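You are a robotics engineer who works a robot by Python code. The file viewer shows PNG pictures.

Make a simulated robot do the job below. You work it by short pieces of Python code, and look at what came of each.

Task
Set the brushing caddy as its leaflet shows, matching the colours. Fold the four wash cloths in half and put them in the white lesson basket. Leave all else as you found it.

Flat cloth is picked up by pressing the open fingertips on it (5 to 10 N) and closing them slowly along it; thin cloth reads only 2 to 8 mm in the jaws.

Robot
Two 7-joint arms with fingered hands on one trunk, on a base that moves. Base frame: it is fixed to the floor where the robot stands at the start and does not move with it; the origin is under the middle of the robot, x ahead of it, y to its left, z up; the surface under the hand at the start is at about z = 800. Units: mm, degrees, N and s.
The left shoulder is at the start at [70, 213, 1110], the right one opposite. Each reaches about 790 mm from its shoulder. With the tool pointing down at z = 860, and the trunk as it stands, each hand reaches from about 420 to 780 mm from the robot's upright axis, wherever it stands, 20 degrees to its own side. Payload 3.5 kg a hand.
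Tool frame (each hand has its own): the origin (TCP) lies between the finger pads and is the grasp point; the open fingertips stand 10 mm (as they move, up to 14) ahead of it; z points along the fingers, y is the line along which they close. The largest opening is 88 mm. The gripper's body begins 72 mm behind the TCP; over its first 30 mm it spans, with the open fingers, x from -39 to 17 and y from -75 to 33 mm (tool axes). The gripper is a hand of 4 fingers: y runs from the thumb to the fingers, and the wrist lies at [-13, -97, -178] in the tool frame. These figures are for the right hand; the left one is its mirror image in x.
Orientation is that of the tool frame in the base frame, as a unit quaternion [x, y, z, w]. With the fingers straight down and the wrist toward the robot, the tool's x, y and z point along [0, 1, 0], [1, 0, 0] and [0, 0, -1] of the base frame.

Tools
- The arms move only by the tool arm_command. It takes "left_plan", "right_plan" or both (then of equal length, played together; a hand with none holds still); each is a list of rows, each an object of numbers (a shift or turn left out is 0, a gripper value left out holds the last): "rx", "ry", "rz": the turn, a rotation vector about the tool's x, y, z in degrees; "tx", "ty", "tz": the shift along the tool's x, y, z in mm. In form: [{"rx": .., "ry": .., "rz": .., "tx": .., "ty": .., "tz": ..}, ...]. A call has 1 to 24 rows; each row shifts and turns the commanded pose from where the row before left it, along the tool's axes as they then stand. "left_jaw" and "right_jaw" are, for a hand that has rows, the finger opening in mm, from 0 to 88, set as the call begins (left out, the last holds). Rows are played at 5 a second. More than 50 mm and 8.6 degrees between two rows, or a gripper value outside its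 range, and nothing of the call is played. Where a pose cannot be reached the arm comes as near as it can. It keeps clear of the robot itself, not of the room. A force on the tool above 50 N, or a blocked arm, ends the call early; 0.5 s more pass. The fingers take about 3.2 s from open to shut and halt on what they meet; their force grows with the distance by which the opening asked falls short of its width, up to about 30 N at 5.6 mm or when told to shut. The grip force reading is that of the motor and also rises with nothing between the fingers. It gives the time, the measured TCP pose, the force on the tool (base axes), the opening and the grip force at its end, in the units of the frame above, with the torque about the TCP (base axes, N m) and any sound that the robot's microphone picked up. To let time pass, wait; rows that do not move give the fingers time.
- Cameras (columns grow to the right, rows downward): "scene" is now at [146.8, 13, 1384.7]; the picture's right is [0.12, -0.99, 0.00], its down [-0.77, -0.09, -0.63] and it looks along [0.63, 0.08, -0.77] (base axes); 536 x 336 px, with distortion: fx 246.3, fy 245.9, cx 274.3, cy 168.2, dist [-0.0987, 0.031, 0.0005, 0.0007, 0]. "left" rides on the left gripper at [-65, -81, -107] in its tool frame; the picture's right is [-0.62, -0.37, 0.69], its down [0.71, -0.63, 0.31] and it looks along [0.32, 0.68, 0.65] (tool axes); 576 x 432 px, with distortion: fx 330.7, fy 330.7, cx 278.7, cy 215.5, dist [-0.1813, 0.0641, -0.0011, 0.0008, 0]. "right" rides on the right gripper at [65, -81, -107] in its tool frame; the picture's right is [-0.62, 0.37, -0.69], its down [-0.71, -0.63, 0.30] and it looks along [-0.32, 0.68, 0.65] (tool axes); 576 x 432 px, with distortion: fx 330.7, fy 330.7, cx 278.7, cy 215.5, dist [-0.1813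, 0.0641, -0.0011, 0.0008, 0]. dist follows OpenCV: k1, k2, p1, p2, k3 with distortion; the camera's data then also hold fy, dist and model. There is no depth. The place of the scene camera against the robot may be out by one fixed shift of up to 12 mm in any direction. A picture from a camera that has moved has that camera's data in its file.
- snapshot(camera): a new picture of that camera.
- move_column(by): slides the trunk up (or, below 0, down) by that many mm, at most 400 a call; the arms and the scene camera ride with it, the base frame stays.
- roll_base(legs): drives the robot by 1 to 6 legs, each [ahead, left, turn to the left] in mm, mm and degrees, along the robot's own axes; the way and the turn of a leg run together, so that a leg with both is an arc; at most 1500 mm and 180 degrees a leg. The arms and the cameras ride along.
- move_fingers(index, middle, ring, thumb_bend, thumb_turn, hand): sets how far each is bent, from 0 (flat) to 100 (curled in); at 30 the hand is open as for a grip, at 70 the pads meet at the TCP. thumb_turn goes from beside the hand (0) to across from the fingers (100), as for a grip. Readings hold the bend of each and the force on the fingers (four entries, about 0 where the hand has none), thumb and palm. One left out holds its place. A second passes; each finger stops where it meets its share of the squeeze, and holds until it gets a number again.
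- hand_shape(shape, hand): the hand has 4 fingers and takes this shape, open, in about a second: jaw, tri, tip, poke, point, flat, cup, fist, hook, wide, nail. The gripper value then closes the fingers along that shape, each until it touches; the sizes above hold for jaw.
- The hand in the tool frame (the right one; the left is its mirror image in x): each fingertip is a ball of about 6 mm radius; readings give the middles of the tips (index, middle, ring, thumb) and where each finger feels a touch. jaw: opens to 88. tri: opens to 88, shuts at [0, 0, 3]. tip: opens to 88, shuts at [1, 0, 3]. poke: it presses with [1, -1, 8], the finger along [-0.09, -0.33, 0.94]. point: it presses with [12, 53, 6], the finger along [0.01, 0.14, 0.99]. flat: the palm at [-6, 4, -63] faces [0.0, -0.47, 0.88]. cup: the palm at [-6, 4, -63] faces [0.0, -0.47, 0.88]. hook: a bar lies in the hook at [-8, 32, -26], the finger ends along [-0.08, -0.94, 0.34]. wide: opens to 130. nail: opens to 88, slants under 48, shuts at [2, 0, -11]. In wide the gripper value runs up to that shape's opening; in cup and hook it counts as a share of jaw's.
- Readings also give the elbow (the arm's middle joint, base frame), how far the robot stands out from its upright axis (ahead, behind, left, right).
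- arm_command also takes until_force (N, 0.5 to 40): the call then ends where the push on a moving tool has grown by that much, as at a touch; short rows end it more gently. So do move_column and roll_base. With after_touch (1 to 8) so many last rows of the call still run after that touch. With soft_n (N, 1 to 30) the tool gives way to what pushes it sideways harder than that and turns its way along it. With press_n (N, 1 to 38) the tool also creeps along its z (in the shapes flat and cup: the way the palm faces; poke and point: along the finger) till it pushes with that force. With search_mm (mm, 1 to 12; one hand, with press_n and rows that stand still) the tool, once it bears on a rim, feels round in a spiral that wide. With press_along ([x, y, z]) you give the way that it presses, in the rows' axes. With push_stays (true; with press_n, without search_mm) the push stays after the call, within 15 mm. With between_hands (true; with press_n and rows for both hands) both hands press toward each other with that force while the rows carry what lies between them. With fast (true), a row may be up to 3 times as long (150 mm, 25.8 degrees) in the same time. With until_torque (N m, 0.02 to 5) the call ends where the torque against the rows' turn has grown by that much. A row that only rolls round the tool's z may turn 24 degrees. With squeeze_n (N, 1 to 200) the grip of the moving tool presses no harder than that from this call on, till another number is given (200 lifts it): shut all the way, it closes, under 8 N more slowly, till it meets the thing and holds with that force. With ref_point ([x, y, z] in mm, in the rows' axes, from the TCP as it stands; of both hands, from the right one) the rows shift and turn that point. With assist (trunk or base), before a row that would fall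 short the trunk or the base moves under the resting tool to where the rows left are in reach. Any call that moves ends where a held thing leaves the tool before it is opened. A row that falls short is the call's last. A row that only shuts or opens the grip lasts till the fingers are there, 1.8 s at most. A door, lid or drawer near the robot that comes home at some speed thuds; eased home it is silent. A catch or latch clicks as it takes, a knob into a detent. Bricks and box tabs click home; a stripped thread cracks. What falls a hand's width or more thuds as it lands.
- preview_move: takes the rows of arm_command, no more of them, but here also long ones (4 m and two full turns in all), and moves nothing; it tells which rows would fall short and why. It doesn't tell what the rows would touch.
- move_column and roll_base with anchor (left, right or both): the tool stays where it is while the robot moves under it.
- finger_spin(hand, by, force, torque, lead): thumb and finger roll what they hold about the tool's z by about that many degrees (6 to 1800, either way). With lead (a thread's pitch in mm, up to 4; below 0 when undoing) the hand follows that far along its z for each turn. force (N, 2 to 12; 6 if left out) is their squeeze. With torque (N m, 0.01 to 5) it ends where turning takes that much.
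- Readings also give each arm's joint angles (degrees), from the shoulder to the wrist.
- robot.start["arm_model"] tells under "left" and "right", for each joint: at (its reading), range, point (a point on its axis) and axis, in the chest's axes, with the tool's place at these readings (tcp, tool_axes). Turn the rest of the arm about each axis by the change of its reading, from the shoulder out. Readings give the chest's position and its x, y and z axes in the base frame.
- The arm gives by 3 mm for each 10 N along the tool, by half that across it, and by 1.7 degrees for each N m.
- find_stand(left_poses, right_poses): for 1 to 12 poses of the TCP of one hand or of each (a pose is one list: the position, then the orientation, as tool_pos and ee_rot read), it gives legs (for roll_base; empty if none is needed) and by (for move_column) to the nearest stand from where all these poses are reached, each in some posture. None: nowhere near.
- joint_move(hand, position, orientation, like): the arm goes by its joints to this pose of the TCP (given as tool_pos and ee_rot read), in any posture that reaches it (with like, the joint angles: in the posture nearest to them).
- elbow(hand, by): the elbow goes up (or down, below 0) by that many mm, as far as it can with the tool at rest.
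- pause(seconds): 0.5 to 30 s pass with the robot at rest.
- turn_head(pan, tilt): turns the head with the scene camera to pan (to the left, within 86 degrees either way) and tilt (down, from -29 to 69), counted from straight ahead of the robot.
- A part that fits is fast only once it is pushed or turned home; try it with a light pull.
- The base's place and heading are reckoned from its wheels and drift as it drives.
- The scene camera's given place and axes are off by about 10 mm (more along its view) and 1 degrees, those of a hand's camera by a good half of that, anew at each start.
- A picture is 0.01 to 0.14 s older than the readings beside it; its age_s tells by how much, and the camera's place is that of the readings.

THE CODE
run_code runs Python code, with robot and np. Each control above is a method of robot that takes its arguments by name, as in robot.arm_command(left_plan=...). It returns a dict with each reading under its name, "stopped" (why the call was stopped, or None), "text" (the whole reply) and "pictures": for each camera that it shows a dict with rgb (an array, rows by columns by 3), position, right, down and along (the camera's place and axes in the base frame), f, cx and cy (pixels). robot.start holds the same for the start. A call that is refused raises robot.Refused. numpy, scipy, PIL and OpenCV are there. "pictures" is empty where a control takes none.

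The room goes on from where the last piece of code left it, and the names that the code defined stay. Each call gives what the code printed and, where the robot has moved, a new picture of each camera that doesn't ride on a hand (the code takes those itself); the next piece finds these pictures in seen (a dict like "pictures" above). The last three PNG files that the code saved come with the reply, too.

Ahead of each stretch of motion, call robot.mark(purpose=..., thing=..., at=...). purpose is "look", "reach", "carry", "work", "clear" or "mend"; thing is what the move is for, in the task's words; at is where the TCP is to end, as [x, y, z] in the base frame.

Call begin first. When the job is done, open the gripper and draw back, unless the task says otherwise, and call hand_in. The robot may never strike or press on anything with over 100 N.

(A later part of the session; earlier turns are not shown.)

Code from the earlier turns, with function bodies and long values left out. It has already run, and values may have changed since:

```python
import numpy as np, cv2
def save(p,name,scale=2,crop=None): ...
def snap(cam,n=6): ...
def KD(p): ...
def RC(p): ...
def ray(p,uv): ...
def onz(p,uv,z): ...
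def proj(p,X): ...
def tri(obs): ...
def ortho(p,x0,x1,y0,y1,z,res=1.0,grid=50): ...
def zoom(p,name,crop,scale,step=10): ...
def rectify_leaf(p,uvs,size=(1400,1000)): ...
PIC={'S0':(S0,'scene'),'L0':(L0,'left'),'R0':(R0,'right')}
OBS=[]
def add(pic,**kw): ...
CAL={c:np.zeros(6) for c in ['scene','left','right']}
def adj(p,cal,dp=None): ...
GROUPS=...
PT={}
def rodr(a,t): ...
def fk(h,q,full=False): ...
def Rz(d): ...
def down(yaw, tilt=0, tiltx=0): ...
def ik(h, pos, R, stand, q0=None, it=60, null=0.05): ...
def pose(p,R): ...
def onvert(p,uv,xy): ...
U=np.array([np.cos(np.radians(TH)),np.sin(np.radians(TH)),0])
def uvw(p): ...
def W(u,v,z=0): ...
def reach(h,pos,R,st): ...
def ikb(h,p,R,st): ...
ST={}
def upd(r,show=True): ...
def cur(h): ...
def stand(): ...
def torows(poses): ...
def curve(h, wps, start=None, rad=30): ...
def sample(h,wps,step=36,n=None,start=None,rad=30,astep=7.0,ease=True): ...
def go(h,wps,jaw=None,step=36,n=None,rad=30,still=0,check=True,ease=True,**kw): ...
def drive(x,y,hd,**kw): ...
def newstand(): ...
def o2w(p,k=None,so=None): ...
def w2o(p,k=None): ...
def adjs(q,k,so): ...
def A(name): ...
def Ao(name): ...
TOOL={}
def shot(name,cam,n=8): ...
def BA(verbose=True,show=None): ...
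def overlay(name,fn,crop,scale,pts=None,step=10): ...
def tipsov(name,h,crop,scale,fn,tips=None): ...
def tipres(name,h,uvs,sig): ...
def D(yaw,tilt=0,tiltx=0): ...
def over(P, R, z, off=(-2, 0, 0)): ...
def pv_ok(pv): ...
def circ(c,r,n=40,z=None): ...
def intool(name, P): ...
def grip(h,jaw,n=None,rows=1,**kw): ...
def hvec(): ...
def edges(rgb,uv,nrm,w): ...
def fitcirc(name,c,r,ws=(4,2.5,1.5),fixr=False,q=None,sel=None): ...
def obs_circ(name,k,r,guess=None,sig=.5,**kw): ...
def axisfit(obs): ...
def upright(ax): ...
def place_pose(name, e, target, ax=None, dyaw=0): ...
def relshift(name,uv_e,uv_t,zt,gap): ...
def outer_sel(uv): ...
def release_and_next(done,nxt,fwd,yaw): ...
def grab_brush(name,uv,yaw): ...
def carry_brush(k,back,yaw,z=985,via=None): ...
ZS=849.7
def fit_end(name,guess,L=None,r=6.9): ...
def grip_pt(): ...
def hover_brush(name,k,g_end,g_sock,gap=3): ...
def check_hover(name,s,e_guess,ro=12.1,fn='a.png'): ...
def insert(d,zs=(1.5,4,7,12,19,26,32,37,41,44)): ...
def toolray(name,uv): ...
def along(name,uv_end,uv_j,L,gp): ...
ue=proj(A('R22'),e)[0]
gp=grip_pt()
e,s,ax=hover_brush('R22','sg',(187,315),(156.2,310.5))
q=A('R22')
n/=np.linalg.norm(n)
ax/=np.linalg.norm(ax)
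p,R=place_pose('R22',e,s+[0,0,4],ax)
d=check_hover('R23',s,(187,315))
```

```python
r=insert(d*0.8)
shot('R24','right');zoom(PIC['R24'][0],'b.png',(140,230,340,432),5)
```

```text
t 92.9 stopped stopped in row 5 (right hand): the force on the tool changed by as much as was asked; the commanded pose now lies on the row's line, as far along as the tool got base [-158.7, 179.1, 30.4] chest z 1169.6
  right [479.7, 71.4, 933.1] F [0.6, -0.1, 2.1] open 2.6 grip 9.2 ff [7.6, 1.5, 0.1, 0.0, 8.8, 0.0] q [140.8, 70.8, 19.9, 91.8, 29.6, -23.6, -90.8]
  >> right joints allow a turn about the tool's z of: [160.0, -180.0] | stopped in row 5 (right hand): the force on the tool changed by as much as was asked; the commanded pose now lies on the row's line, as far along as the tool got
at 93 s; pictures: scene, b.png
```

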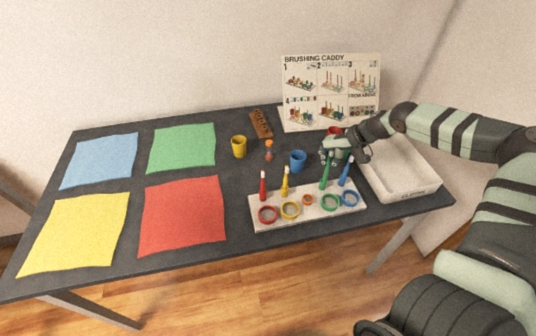

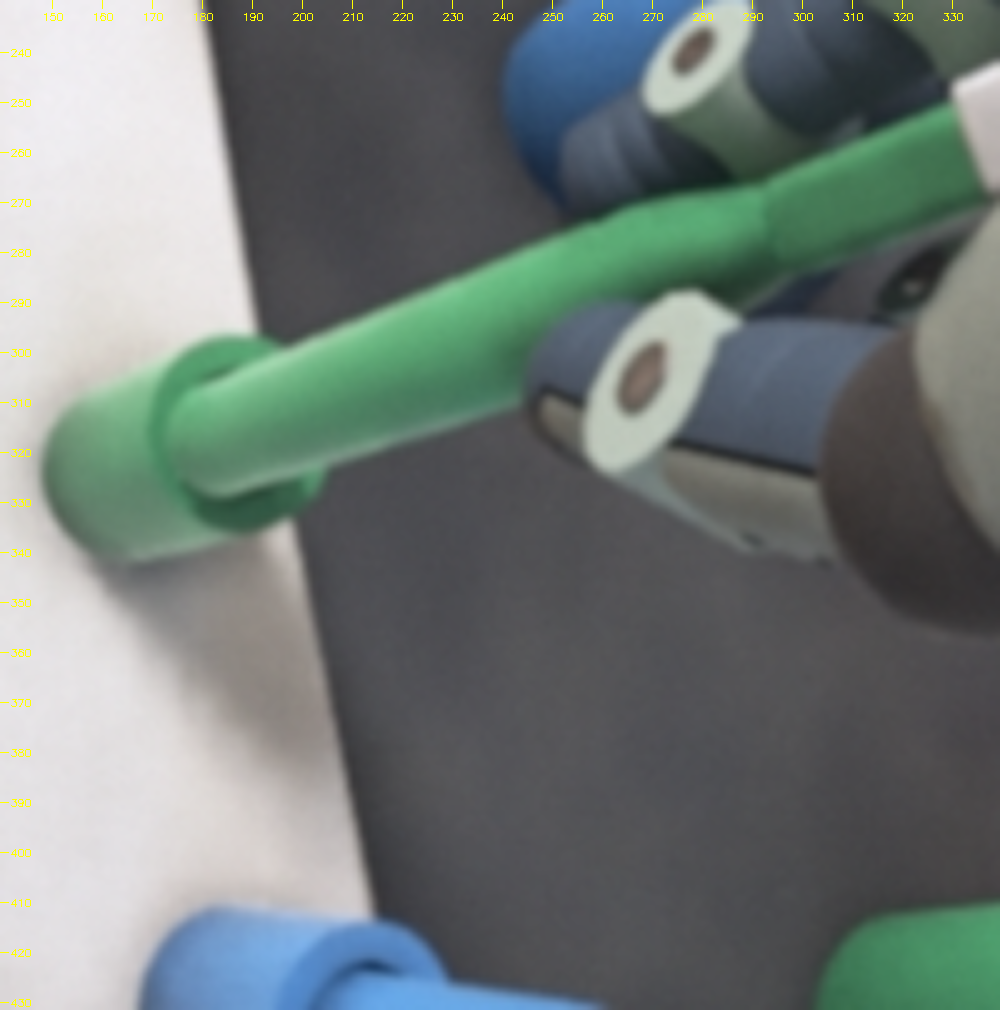

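```python
LEN=TOOL['R24'][0][2]-ZS
q=A('R24');s=onz(q,(187.5,316),ZS)
d=check_hover('R24',s,(183.5,317));print(LEN,ST['right_fingertips'])
```

```text
end [[183.5 317.3]] 0.05 tool [-6.3 -5.  83.1]
socket - end [2.75 1.19 0.  ]
83.39999999999998 [[5.3, 6.4, 4.2], [-9.3, 4.7, 3.0], [-22.9, -0.4, 0.0], [-0.5, -12.0, 1.8]]
at 93 s; pictures: a.png
```

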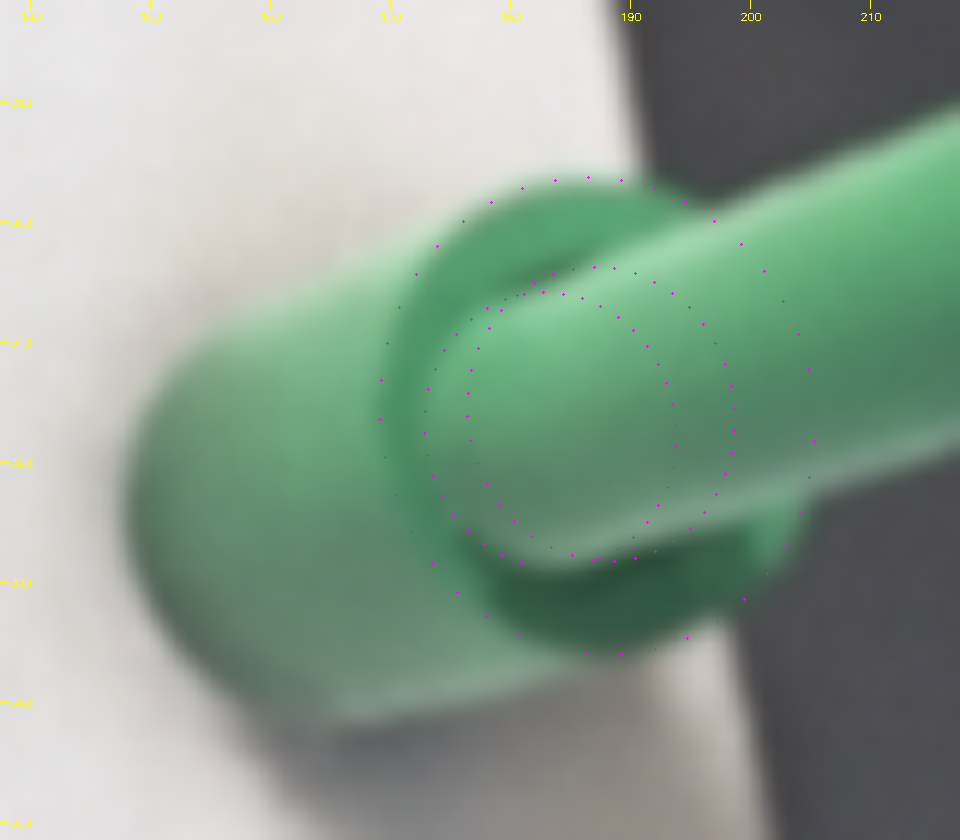

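```python
robot.mark(purpose='mend',thing='green toothbrush',at=[482,72,897])
p,R=cur('right')
r=upd(robot.arm_command(right_plan=torows([(p,R),(p+d*.3+[0,0,2],R),(p+d*.85+[0,0,2],R)])),'right')
shot('R25','right');LEN=83.8
d=check_hover('R25',s,(184.5,317))
```

```text
t 93.7 stopped None base [-158.7, 179.1, 30.4] chest z 1169.6
  right [481.8, 72.7, 934.3] F [0.5, 0.3, -0.5] open 4.1 grip 6.7 ff [5.8, 0.7, 0.1, 0.0, 6.1, 0.1] q [140.4, 70.2, 20.1, 91.3, 29.4, -24.0, -90.4]
  >> right joints allow a turn about the tool's z of: [160.0, -180.0]
end [[183.4 318.4]] 0.17 tool [-6.3 -5.8 83.5]
socket - end [ 0.17  0.23 -0.8 ]
at 94 s; pictures: scene, a.png
```

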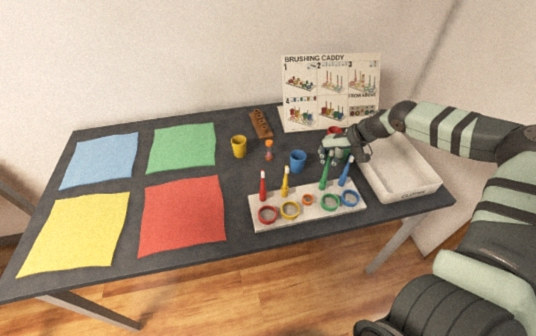

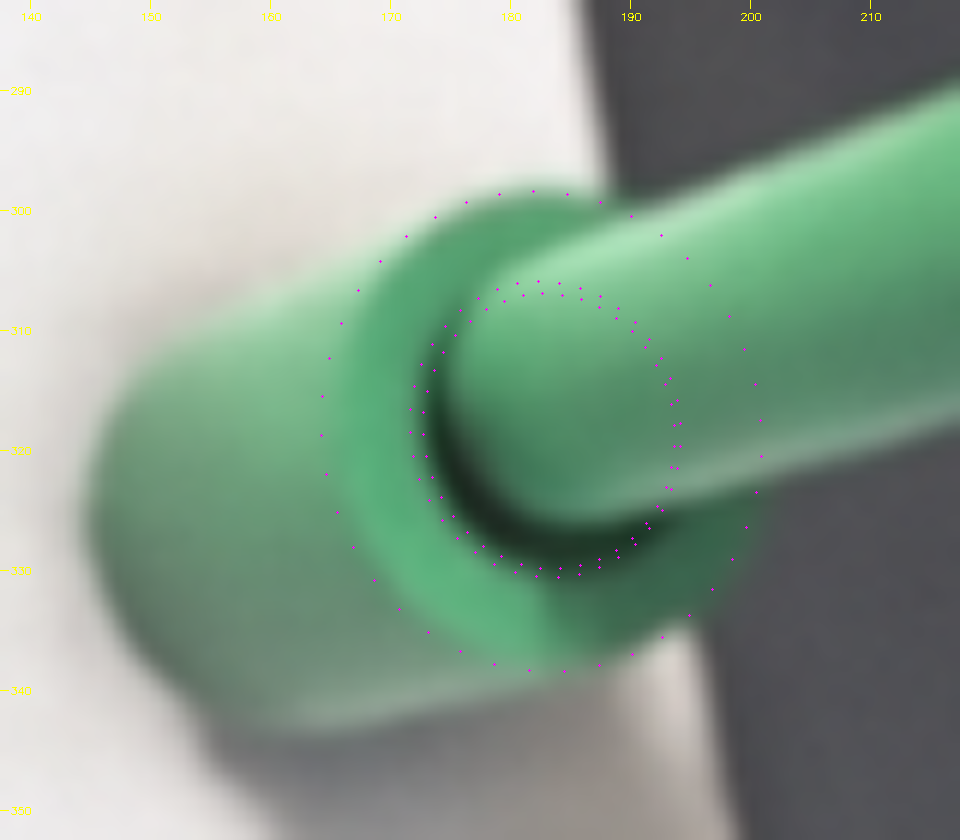

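```python
d=relshift('R25',(184.6,314.8),(183.2,318.2),ZS,1.0);print(d)
robot.mark(purpose='carry',thing='green toothbrush',at=[482,71,897])
r=insert(d*.9,zs=(-0.3,1,3,6,11,18,25,31,36,40,42))
shot('R26','right');zoom(PIC['R26'][0],'b.png',(140,230,340,432),5)
```

```text
[-0.30530379 -1.96961319  0.        ]
t 96.7 stopped stopped in row 11 (right hand): the force on the tool changed by as much as was asked; the commanded pose now lies on the row's line, as far along as the tool got base [-158.7, 179.1, 30.4] chest z 1169.6
  right [481.1, 70.9, 896.9] F [0.4, 0.2, 1.3] open 4.1 grip 10.1 ff [7.7, 0.9, 0.0, 0.0, 8.6, 0.1] q [132.7, 69.9, 20.3, 90.1, 22.3, -22.4, -90.4]
  >> right joints allow a turn about the tool's z of: [160.0, -180.0] | stopped in row 11 (right hand): the force on the tool changed by as much as was asked; the commanded pose now lies on the row's line, as far along as the tool got
at 97 s; pictures: scene, b.png
```

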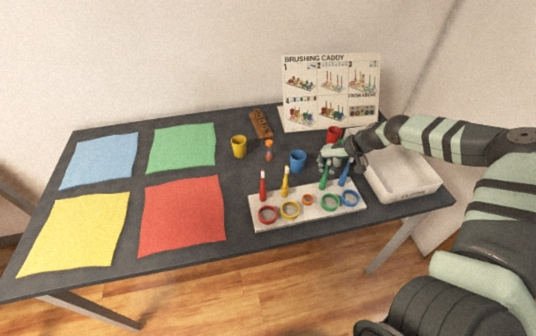

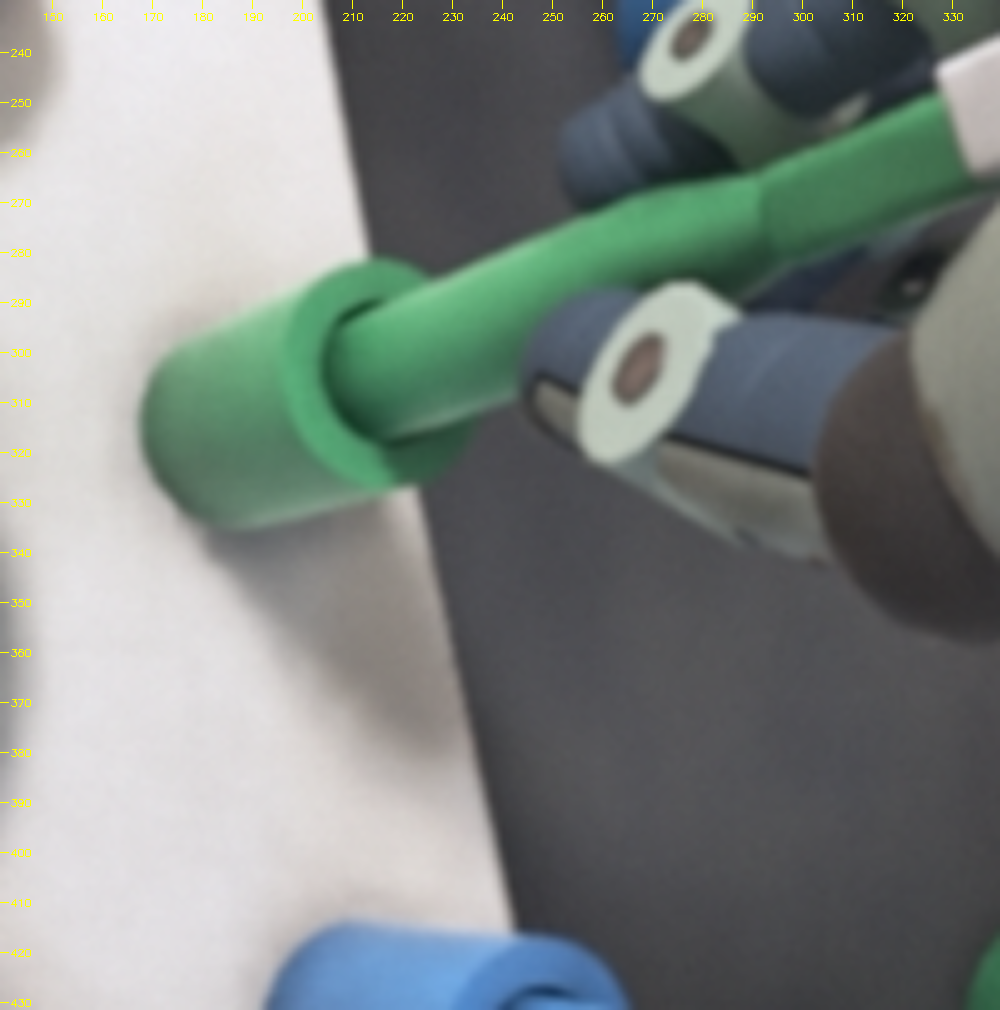

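```python
def addc(name,k,guess,r,z,sig=.5,**kw):
    c2,r2,e=fitcirc(name,onz(A(name),guess,z),r,**kw);uv=proj(A(name),c2)[0]
    OBS[:]=[o for o in OBS if not(o[0]==name and o[1]==k)];add(name,**{k:(*uv,sig)});PT.setdefault(k,c2)
    print(name,k,uv.round(1),c2.round(1),'r',round(r2,2),'rms',round(e,2));return circ(c2,r2)
ov={}
ov['a']=addc('R22','sg',(156.2,310.5),7.45,ZS);ov['b']=addc('R22','Qo',(86.5,233.3),14,829);ov['c']=addc('R22','Qg',(48,326),26,829);ov['d']=addc('R22','tim',(304.5,164),12.5,879,ws=(2,1.5),sig=.8);ov['e']=addc('R22','Qy',(48,152),26,829)
add('R22',sy=(141.3,153.3,1),sb=(171,407.5,1))
addc('R6','Qy',(44,344),26,829);addc('R6','Qr',(24,239),26,829)
addc('R12','sb',(147.3,316.3),7.45,ZS);addc('R12','sg',(119.7,224.5),7.45,ZS);addc('R12','cb',(225.5,150),26.3,865,sig=.8);add('R12',cFR=(173.5,361.5,1),lBL=(304,177.5,1))
add('S22',cFL=(246.8,195.2),cFR=(349.3,175.8),sg=(322.5,179.7,.4),cy=(238,138.7),tim=(268.3,141.2),cb=(297.3,154),lBL=(283.8,132))
add('S12',cFL=(244.5,193),cFR=(346,173.5),sg=(319.6,177.6,.4),sb=(339.1,174.1,.4),sr=(259.3,189.3,.4),tim=(265.5,139.8),cb=(294.8,152.5),cr=(330.7,128.3),lBL=(281.3,131.3))
for n,g in {'S2':dict(Qr=(300.7,270),Qy=(326.3,263),Qo=(344.8,248.3),Qg=(370.5,251),Qb=(392.3,245)),'S1':dict(Qr=(291.8,151.5),Qy=(316.3,163.5),Qo=(343.8,166.5),Qg=(364.3,187),Qb=(391.2,200)),'S0':dict(Qr=(191.5,235),Qy=(219.8,231),Qo=(245.3,218.7),Qg=(272,224.5),Qb=(299.3,221))}.items():
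    add(n,**{k:(*v,.8) for k,v in g.items()})
GROUPS['ring']=['Qo','Qg','Qb','Qy','Qr']
BA(show=['Qo','Qg','Qb','Qy','Qr','tim','cb','cy','cr','cg','sr','sy','sg','sb','cFL','lBL'])
for k in ['Qr','Qy','Qo','Qg','Qb','sr','sy','sg','sb','tim','cy','cb','cg','cr']:print(k,uvw(PT[k]).round(1))
overlay('R22','a.png',(0,110,340,432),4,pts={'1':circ(PT['Qo'],14),'2':circ(PT['Qg'],26),'3':circ(PT['Qy'],26),'4':circ(PT['tim'],12.5),'5':circ(PT['tim'],12.5,z=800),'6':circ(PT['cb'],26.3),'7':circ(PT['cb'],22,z=800),'8':circ(PT['Qb'],26)})
```

```text
R22 sg [156.8 311.1] [478.5  69.1 849.7] r 7.45 rms 0.05
R22 Qo [ 87.6 233.4] [421.6 121.1 829. ] r 13.91 rms 0.06
R22 Qg [ 50.9 325.5] [411.9  50.6 829. ] r 26.88 rms 0.33
R22 tim [306.3 163.3] [618.6 252.7 879. ] r 12.89 rms 0.2
R22 Qy [ 50.1 153.2] [377.9 175.5 829. ] r 27.08 rms 0.23
R6 Qy [ 48.1 342.5] [382.6 174.4 829. ] r 25.17 rms 0.1
R6 Qr [ 28.8 239.1] [363.8 243.1 829. ] r 25.25 rms 0.07
R12 sb [148.2 316.9] [498.6  -0.8 849.7] r 7.48 rms 0.06
R12 sg [120.2 225. ] [479.6  67.3 849.7] r 7.37 rms 0.03
R12 cb [228.3 149.1] [577.9 149.7 865. ] r 26.46 rms 0.16
cost 55.5 {'scene': [-10.48, -5.62, -18.04, 0.24, -1.24, 0.39], 'left': [1.0, 3.5, 0.13, 0.26, -0.09, 0.52], 'right': [-0.14, 1.21, 6.8, -0.38, 0.4, -0.51]}
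stand 8 [ 0.12  1.79 -0.35] {'R22': [0.35, -0.33, 0.37, 0.05, -0.09, -0.07], 'S22': [-0.08, 0.07, -0.11, 0.02, 0.04, 0.02]}
{'Qo': [424.4, 118.3, 830.6], 'Qg': [414.0, 48.3, 830.7], 'Qb': [435.0, -20.8, 830.5], 'Qy': [381.7, 173.4, 830.4], 'Qr': [362.8, 241.9, 830.5], 'tim': [625.0, 249.4, 879.2], 'cb': [575.7, 146.2, 868.1], 'cy': [643.1, 359.8, 867.9], 'cr': [719.2, -0.2, 867.9], 'cg': [641.0, -23.3, 867.9], 'sr': [427.0, 259.5, 850.3], 'sy': [445.8, 191.5, 850.3], 'sg': [480.4, 66.2, 850.5], 'sb': [499.0, -1.5, 850.4], 'cFL': [438.8, 309.4, 812.9], 'lBL': [775.6, 188.8, 799.2]}
[('R2', 'rFR', [-2.9, -0.1]), ('R3', 'rFL', [-1.7, -0.0]), ('R3', 'rFR', [-1.2, 0.1])]
Qr [412.8 140.5 830.5]
Qy [413.4  69.4 830.4]
Qo [440.6   5.2 830.6]
Qg [412.5 -59.8 830.7]
Qb [ 415.  -131.9  830.5]
sr [479.3 141.  850.3]
sy [480.1  70.4 850.3]
sg [481.3 -59.6 850.5]
sb [ 481.8 -129.8  850.4]
tim [668.1  80.3 879.2]
cy [714.  182.4 867.9]
cb [593.9  -6.8 868.1]
cg [ 613.5 -187.4  867.9]
cr [ 695.  -185.1  867.9]
at 97 s; pictures: a.png
```

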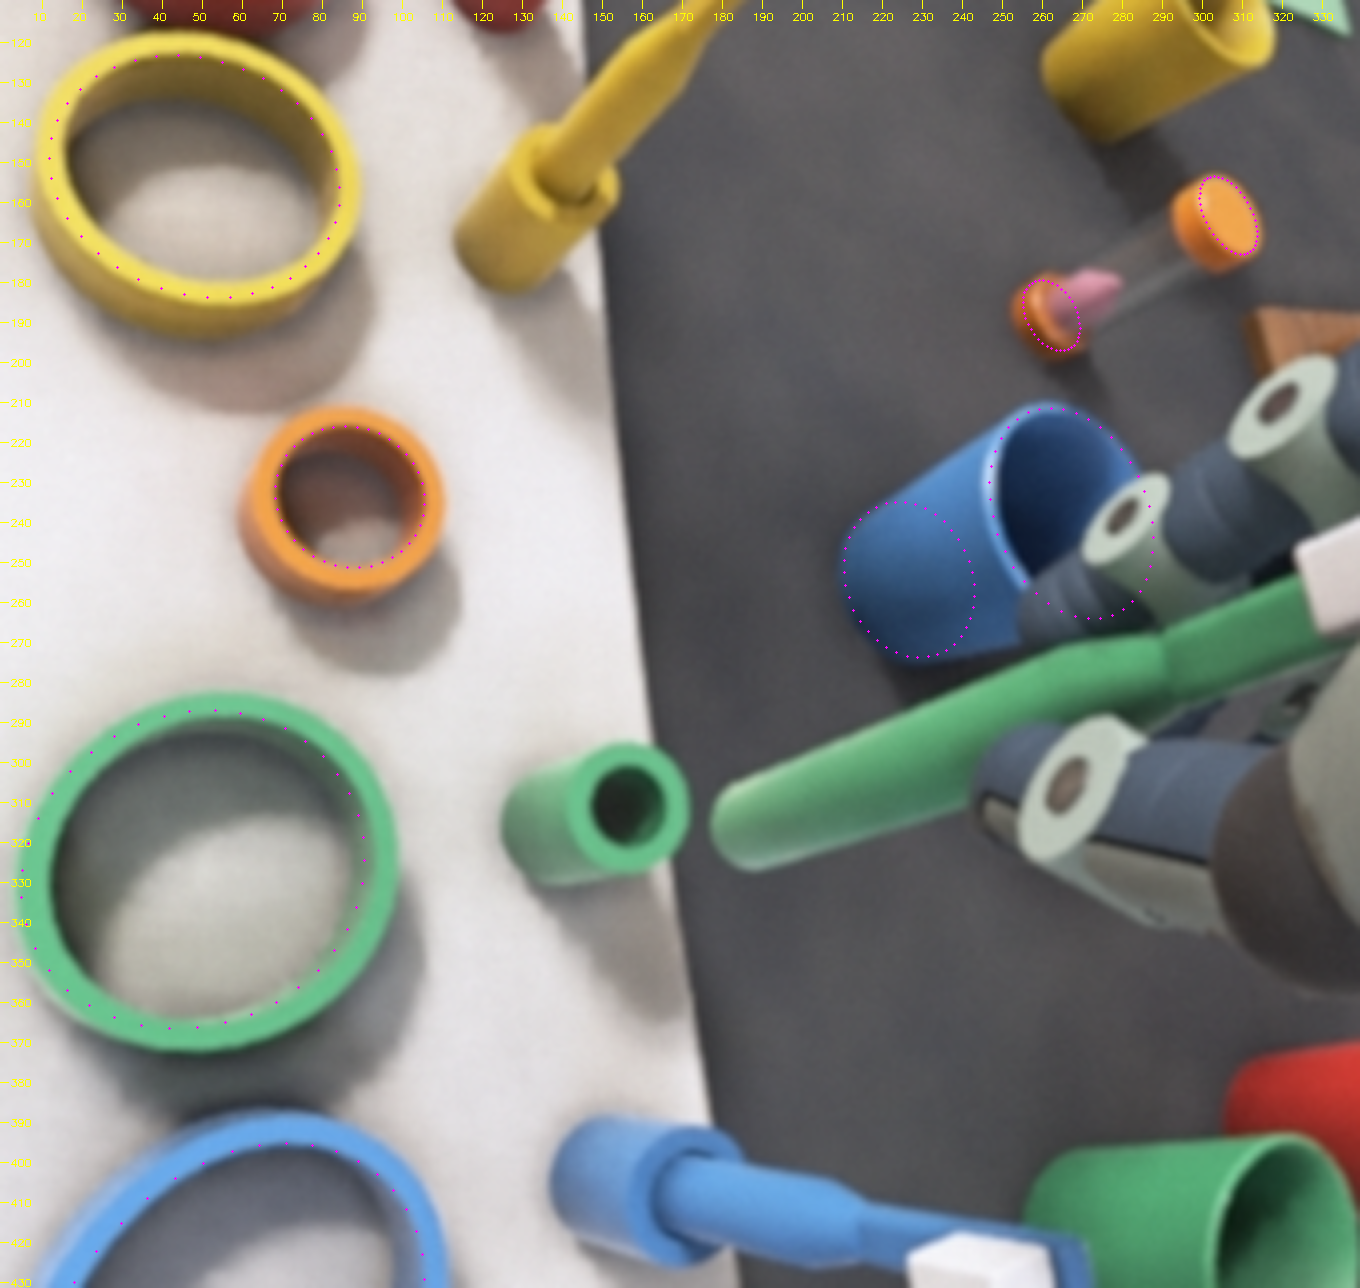

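```python
addc('R22','Qg',(51.5,325.5),25.3,830.5,ws=(2,1.5),fixr=True);addc('R22','Qy',(49.5,151.5),25.3,830.5,ws=(2,1.5),fixr=True)
BA(show=['Qo','Qg','Qb','Qy','Qr'])
q0=ST['right_joint angles']
def marg(P,z,yaws,st,tx=0):
    best=None
    for y in yaws:
        p=[*P[:2],z];R=down(y,0,tx);rc=reach('right',p,R,st)
        o=ikb('right',p,R,st);m=o[2] if o[1]<1 else -1
        sc=min(m,(575-rc))
        if best is None or sc>best[0]:best=(round(sc),y,round(rc))
    return best
b=np.array(ST['robot x, y, heading'])
for cz in [1170,1240]:
  for f in [0,50,100,150]:
    st=(*(b[:2]+f*hvec()[:2]),b[2],cz)
    print(cz,f,{k:marg(PT[k],865,[-15,0,15,30],st) for k in ['tim','cy','cb','cg','cr']})
    print('        ',{k:marg(PT[k],875,[5,15,25] if k!='Qo' else [15,30,45],st) for k in ['Qo','Qy','Qb','Qg','Qr']})
```

```text
R22 Qg [ 53.2 325.2] [415.3  48.8 830.5] r 25.29 rms 0.31
R22 Qy [ 51.4 151.3] [382.  175.  830.5] r 25.28 rms 0.17
cost 53.1 {'scene': [-10.39, -6.3, -18.19, 0.27, -1.24, 0.39], 'left': [0.99, 3.56, 0.16, 0.25, -0.1, 0.52], 'right': [-0.26, 1.24, 6.78, -0.39, 0.36, -0.48]}
stand 8 [-0.35  0.81 -0.27] {'R22': [0.21, -0.39, 0.49, 0.02, -0.14, -0.03], 'S22': [-0.05, 0.08, -0.09, 0.02, 0.02, 0.01]}
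{'Qo': [423.9, 117.6, 831.8], 'Qg': [415.0, 48.2, 831.9], 'Qb': [434.5, -20.6, 831.8], 'Qy': [381.6, 173.8, 831.8], 'Qr': [362.9, 241.7, 831.8]}
[('L0', 'gFR', [-1.2, -0.7]), ('R2', 'rFR', [-2.9, -0.1]), ('R3', 'rFL', [-1.7, -0.0]), ('R3', 'rFR', [-1.3, 0.2])]
1170 0 {'tim': (3, 15, 572), 'cy': (-57, 15, 632), 'cb': (61, 30, 511), 'cg': (22, -15, 553), 'cr': (-54, -15, 629)}
         {'Qo': (33, 45, 376), 'Qy': (22, 5, 327), 'Qb': (34, 25, 379), 'Qg': (26, 25, 348), 'Qr': (26, 5, 344)}
1170 50 {'tim': (50, 15, 525), 'cy': (-9, 15, 584), 'cb': (58, 30, 467), 'cg': (56, 0, 518), 'cr': (-13, -15, 588)}
         {'Qo': (23, 45, 336), 'Qy': (11, 25, 283), 'Qb': (27, 25, 348), 'Qg': (17, 25, 312), 'Qr': (15, 5, 297)}
1170 100 {'tim': (59, 30, 484), 'cy': (40, 15, 535), 'cb': (46, 30, 425), 'cg': (51, 30, 514), 'cr': (27, -15, 548)}
         {'Qo': (14, 45, 298), 'Qy': (-1, 5, 237), 'Qb': (20, 25, 323), 'Qg': (10, 25, 280), 'Qr': (4, 5, 253)}
1170 150 {'tim': (50, 30, 438), 'cy': (53, 30, 488), 'cb': (35, 30, 384), 'cg': (47, 30, 484), 'cr': (56, 0, 516)}
         {'Qo': (6, 45, 265), 'Qy': (-1, 5, 196), 'Qb': (15, 25, 304), 'Qg': (4, 25, 254), 'Qr': (-1, 5, 210)}
1240 0 {'tim': (-17, 15, 592), 'cy': (-75, 15, 650), 'cb': (53, 0, 522), 'cg': (1, -15, 574), 'cr': (-71, -15, 646)}
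         {'Qo': (39, 45, 404), 'Qy': (29, 5, 358), 'Qb': (40, 25, 406), 'Qg': (32, 25, 377), 'Qr': (34, 5, 373)}
1240 50 {'tim': (29, 15, 546), 'cy': (-28, 15, 603), 'cb': (65, 30, 491), 'cg': (39, -15, 536), 'cr': (-32, -15, 607)}
         {'Qo': (29, 45, 366), 'Qy': (19, 5, 317), 'Qb': (33, 25, 378), 'Qg': (24, 25, 344), 'Qr': (23, 5, 331)}
1240 100 {'tim': (64, 30, 507), 'cy': (19, 15, 556), 'cb': (52, 30, 451), 'cg': (65, 0, 506), 'cr': (6, -15, 569)}
         {'Qo': (21, 45, 332), 'Qy': (10, 5, 278), 'Qb': (27, 25, 354), 'Qg': (17, 25, 315), 'Qr': (13, 5, 292)}
1240 150 {'tim': (56, 30, 463), 'cy': (52, 30, 511), 'cb': (41, 30, 413), 'cg': (54, 30, 507), 'cr': (42, -15, 533)}
         {'Qo': (14, 45, 302), 'Qy': (2, 25, 249), 'Qb': (22, 25, 337), 'Qg': (12, 25, 293), 'Qr': (5, 5, 256)}
at 97 s; pictures: none, as the robot has not moved
```

```python
p,R=cur('right')
robot.mark(purpose='clear',thing='green toothbrush',at=[*p[:2],985])
grip('right',35)
R2_=D(20);fin=over(PT['tim'],R2_,925)
robot.mark(purpose='reach',thing='sand timer',at=[*fin[:2],876])
wp=[([*p[:2],992],R),(fin+[-25,-30,62],R2_),(fin,R2_)]
go('right',wp+[(fin-[0,0,49],R2_)],rad=[22,40,10],step=34,check='only')
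go('right',wp,rad=[22,40],step=34,jaw=46)
shot('R27','right');shot('S27','scene')
overlay('R27','a.png',(60,130,340,400),4,pts={'t':circ(PT['tim'],13),'b':circ(PT['tim'],13,z=800)})
overlay('S27','b.png',(220,110,390,250),7,pts={k:PT[k] for k in ['Qo','Qb','Qg','Qr','Qy']})
```

```text
t 98.3 stopped None base [-158.7, 179.1, 30.4] chest z 1169.6
  right [480.9, 70.7, 896.5] F [0.4, 0.0, 0.0] open 34.7 grip 0.0 ff [0.0, 0.1, 0.1, 0.1, 0.0, 0.1] q [132.7, 69.9, 20.3, 90.1, 22.3, -22.4, -90.5]
  >> right joints allow a turn about the tool's z of: [160.0, -180.0]
  tips [[4.9, 22.8, 3.7], [-8.8, 23.8, 3.1], [-23.8, 23.8, -1.0], [-0.4, -25.0, 1.7]]
13 every row is in reach
right fingertips at the last pose, as now bent (base frame): [[644.0, 267.0, 872.0], [649.0, 254.0, 873.0], [654.0, 241.0, 876.0], [600.0, 246.0, 874.0]]
t 101.2 stopped None base [-158.7, 179.1, 30.4] chest z 1169.6
  right [623.5, 255.1, 925.4] F [0.4, 0.2, -0.3] open 44.8 grip 0.1 ff [0.0, 0.0, 0.0, 0.0, 0.0, 0.0] q [104.5, 23.1, 35.0, 46.8, 30.3, -14.7, -36.4]
  >> right joints allow a turn about the tool's z of: [30.0, -30.0]
  rows 12 miss [-0.3  0.9  0.4] 0.19
at 101 s; pictures: scene, a.png, b.png
```

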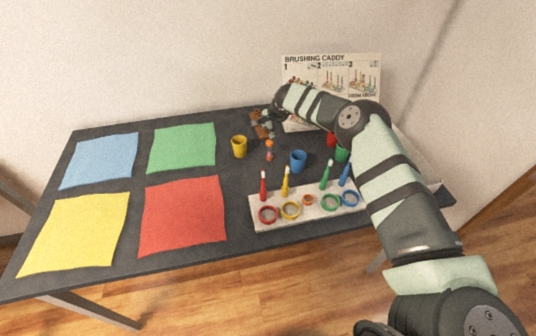

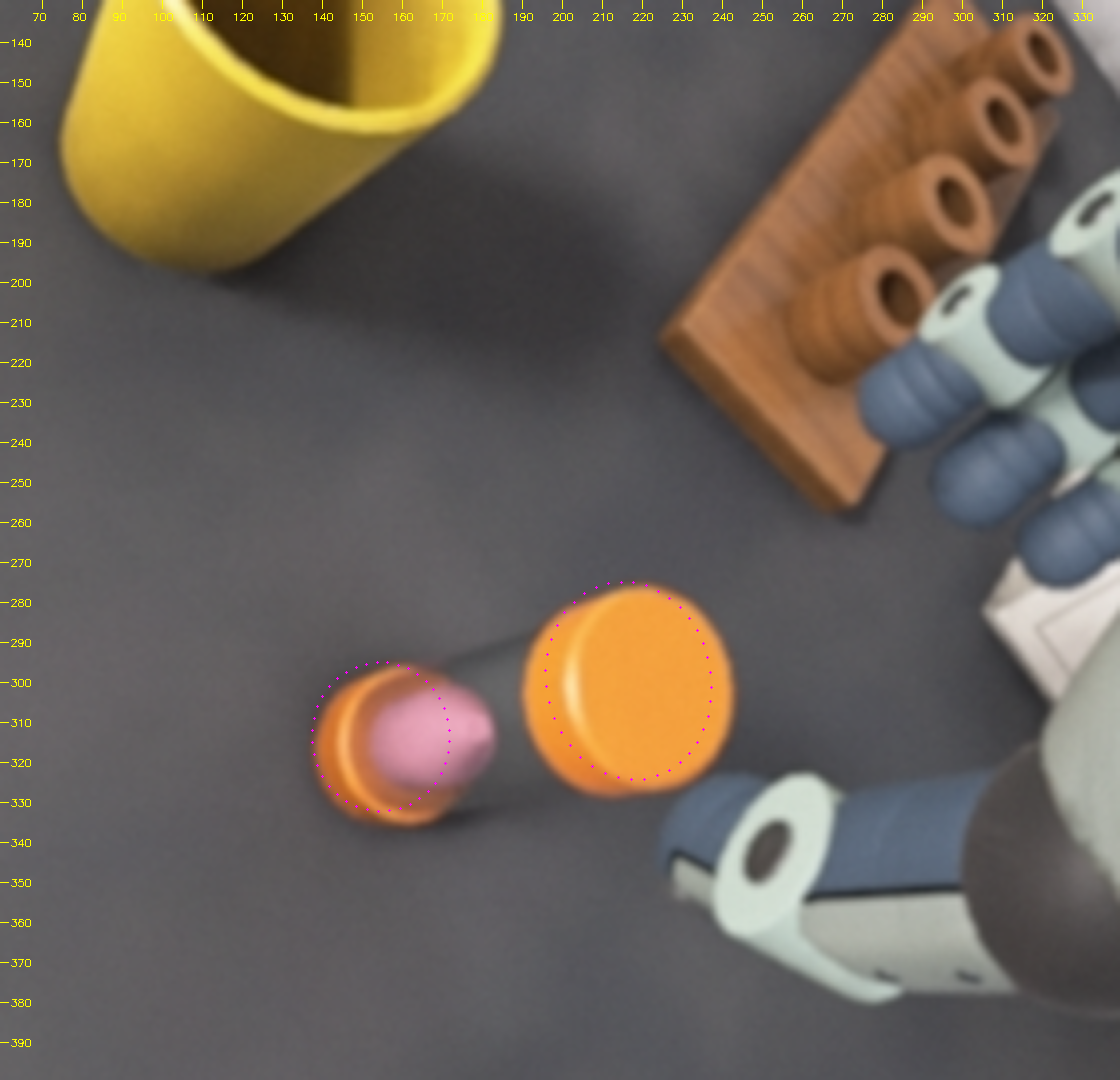

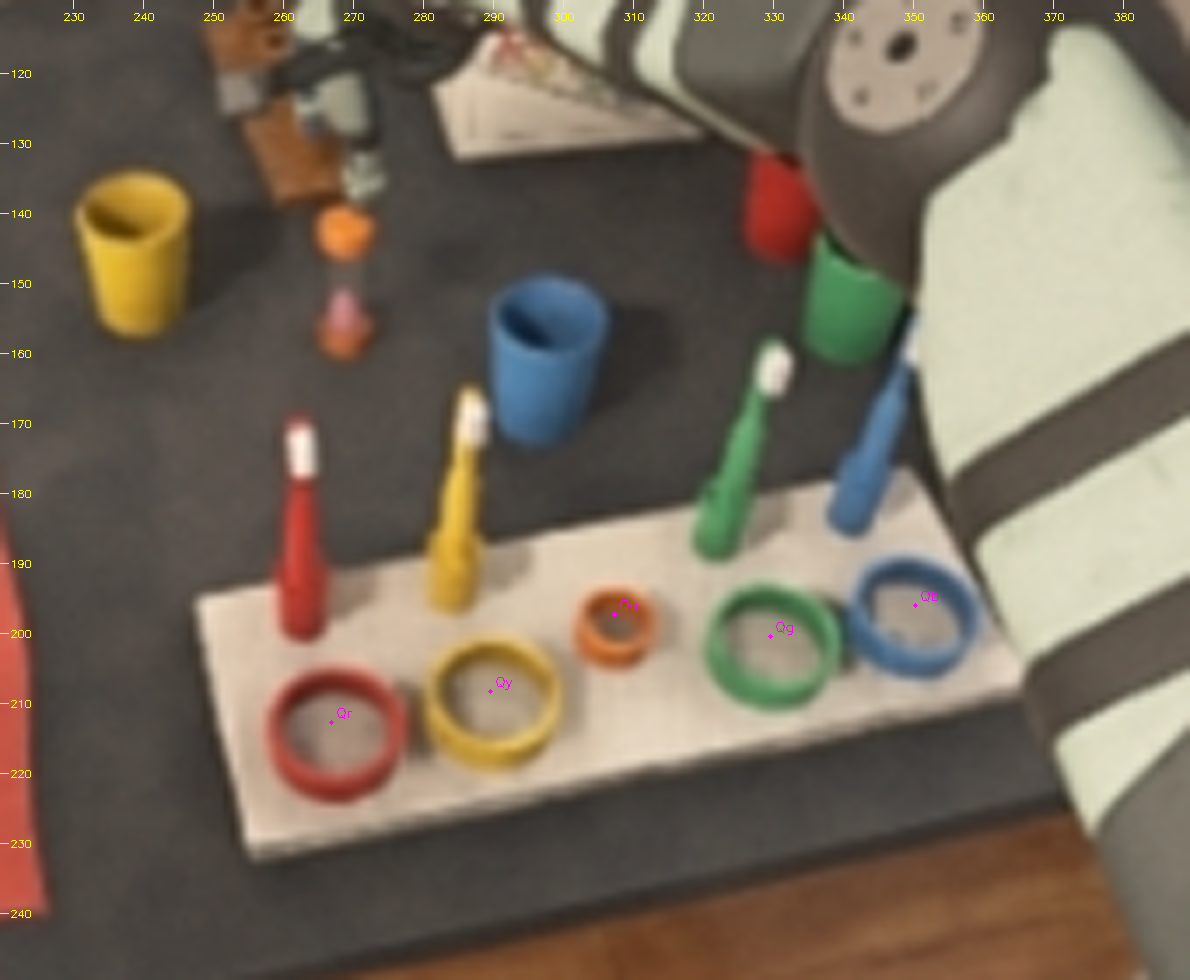

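```python
q=A('R27')
cb_,rb,e=fitcirc('R27',onz(q,(154.5,316.5),799.5),13,ws=(2,1.5),sel=lambda uv:uv[:,0]<uv[:,0].mean());print('foot',cb_,rb,e)
for z in [878,881,884]:
    ct,rt,e=fitcirc('R27',onz(q,(221,301.5),z),13,ws=(2,1.5),sel=lambda uv:(uv[:,0]>uv[:,0].mean()-3)&(uv[:,1]<322));print('top',ct,rt,e,intool('R27',ct))
for z in [868,871,874]:
    ct,rt,e=fitcirc('R27',onz(q,(210,304),z),13,ws=(2,1.5),sel=lambda uv:(uv[:,0]<uv[:,0].mean()));print('cap low',ct,rt,e)
```

```text
foot [623.95145896 247.3326349  799.5       ] 12.89504991893148 0.1305787980251981
top [627.52030559 246.64502169 878.        ] 13.487017865047877 0.03534295611905376 [-6.4599581   1.88877863 47.41722836]
top [625.74449155 247.37905503 881.        ] 13.196180839027571 0.06559532836144454 [-5.16892409  0.47168353 44.4143309 ]
top [623.71842752 248.11477281 884.        ] 12.993217682262129 0.04948773806491991 [-3.79034283 -1.17985421 41.41130694]
cap low [627.26164051 246.68956295 868.        ] 13.46297802863732 0.09006832201739698
cap low [625.46397938 247.36690605 871.        ] 13.287914811531563 0.057141390979861276
cap low [623.59109007 248.11131389 874.        ] 13.040003385739835 0.05350705185213774
at 101 s; pictures: none, as the robot has not moved
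```

```python
p,R=cur('right');g=np.array([-3.9,-1.0]);tgt=p+R@np.array([g[0]+2,g[1]+.5,0]);tgt[2]=881
go('right',[(tgt,D(20))],step=20)
r=grip('right',0,10);print(r['right_touch'])
shot('R28','right');zoom(PIC['R28'][0],'a.png',(120,180,380,400),4,20)
```

```text
t 102.8 stopped None base [-158.7, 179.1, 30.4] chest z 1169.6
  right [624.1, 253.1, 881.3] F [0.1, 0.2, -0.2] open 44.8 grip 0.0 ff [0.1, 0.0, 0.0, 0.0, 0.0, 0.0] q [98.4, 22.4, 34.7, 43.5, 26.3, -13.2, -35.6]
  >> right joints allow a turn about the tool's z of: [30.0, -30.0]
  rows 4 miss [ 0.4 -0.   0.3] 0.19
t 104.7 stopped None base [-158.7, 179.1, 30.4] chest z 1169.6
  right [624.0, 253.1, 881.2] F [0.3, 0.2, 0.1] open 17.8 grip 9.7 ff [5.6, 2.8, 0.1, 0.1, 7.8, 0.1] q [98.4, 22.4, 34.7, 43.5, 26.3, -13.1, -35.6]
  >> right joints allow a turn about the tool's z of: [30.0, -30.0]
  tips [[6.8, 13.6, 3.5], [-8.6, 14.1, 3.3], [-23.6, 7.7, 1.0], [-0.8, -17.4, 1.8]]
[[4.2, 12.0, 4.3], [-7.0, 10.4, 3.2], None, [-1.1, -14.1, 2.5]]
at 105 s; pictures: scene, a.png
```

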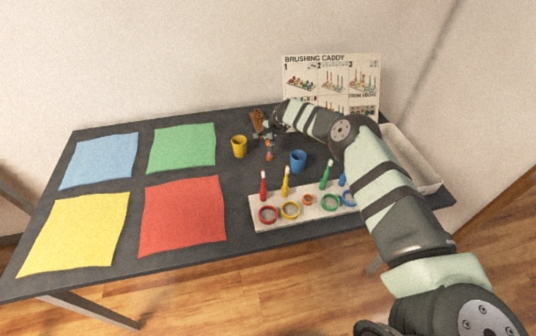

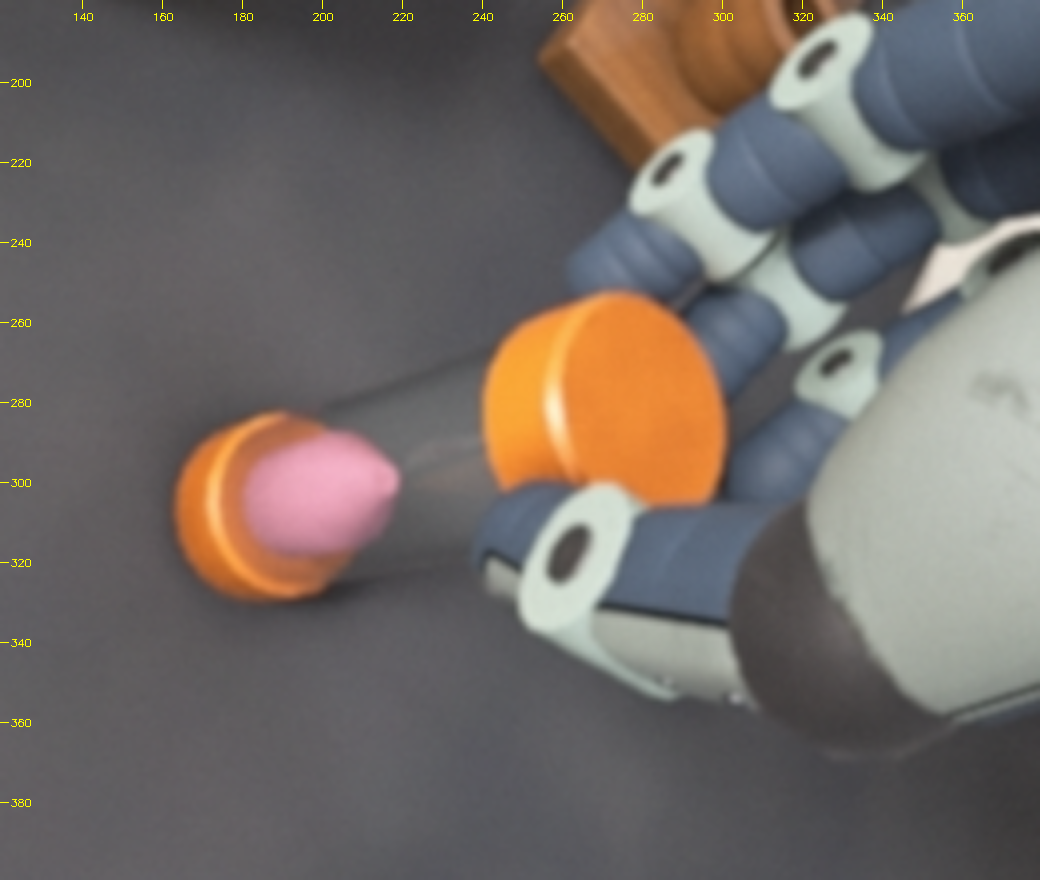

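```python
p,R=cur('right');R2_=D(35);fin=over(PT['Qo'],R2_,925,off=(-2,-1,0))
robot.mark(purpose='carry',thing='sand timer',at=[*fin[:2],895])
via=w2o(W(560,15,978))
go('right',[([*p[:2],972],R),(via,D(28)),([*fin[:2],978],R2_),(fin,R2_)],rad=[40,40,30],step=32)
shot('R29','right');zoom(PIC['R29'][0],'a.png',(120,230,320,360),7)
```

```text
t 108.4 stopped None base [-158.7, 179.1, 30.4] chest z 1169.9
  right [423.7, 122.3, 924.7] F [0.3, -0.2, -0.3] open 17.3 grip 10.0 ff [6.7, 3.2, 0.1, 0.0, 9.6, 0.0] q [142.8, 70.3, 22.9, 118.4, 37.8, 14.5, -57.0]
  >> right joints allow a turn about the tool's z of: [230.0, -210.0]
  rows 13 miss [-0.5  0.5 -0.3] 0.73
at 108 s; pictures: scene, a.png
```

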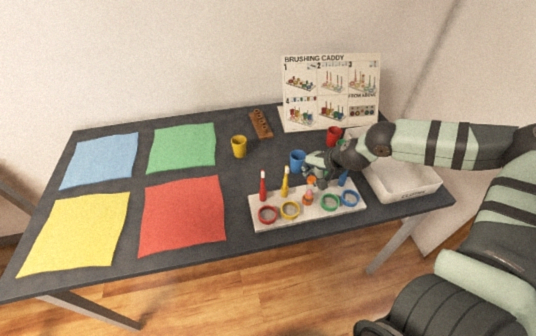

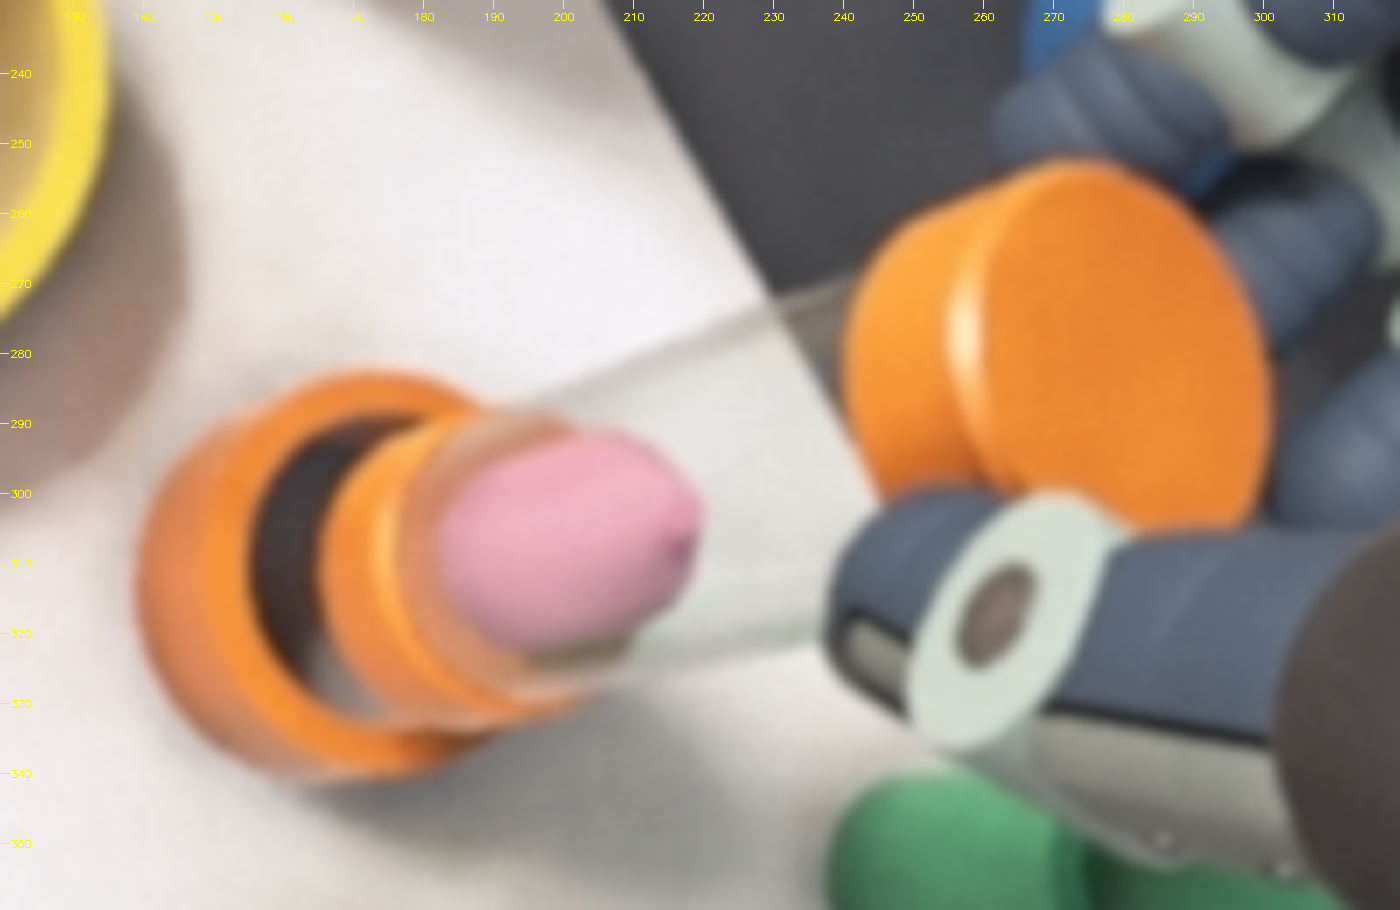

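```python
ZR=831.3
def foot_ring(name,g_foot,g_ring,L,rf,rr,fn='a.png',half=50,ws=(2,1.5),ringsel=None):
    q=A(name);z=TOOL[name][0][2]-L
    f,r1,e1=fitcirc(name,onz(q,g_foot,z),rf,ws=ws,fixr=True,sel=lambda uv:uv[:,0]<uv[:,0].mean()-3)
    s,r2,e2=fitcirc(name,onz(q,g_ring,ZR),rr,ws=ws,fixr=True,sel=ringsel or (lambda uv:uv[:,0]<uv[:,0].mean()))
    print('foot',f.round(1),proj(q,f).round(1),round(e1,2),'tool',intool(name,f).round(1),'ring',s.round(1),proj(q,s).round(1),round(e2,2),'ring-foot',(s-f).round(2))
    u=proj(q,f)[0].astype(int);overlay(name,fn,(max(0,u[0]-half-20),u[1]-half,u[0]+half,min(432,u[1]+half)),int(500/half),pts={'f':circ(f,rf,60),'s':circ(s,rr,60)})
    return f,s
f,s=foot_ring('R29',(185,311.5),(174.5,310.5),81.7,13,13.9)
q=A('R29');ct,rt,e=fitcirc('R29',onz(q,(278,282),927.2),13,ws=(3,2,1.5),fixr=True,sel=lambda uv:(uv[:,0]>uv[:,0].mean()-6)&(uv[:,1]<300));print(ct,e,ct-f)
```

```text
foot [423.1 116.2 843. ] [[185.1 311.5]] 0.06 tool [-4.3 -2.2 81.7] ring [423.2 118.  831.3] [[175.6 310.6]] 0.06 ring-foot [  0.08   1.85 -11.7 ]
[423.52569885 118.72016837 927.2       ] 0.08046691522151288 [ 0.41178897  2.53559721 84.2       ]
at 108 s; pictures: a.png
```

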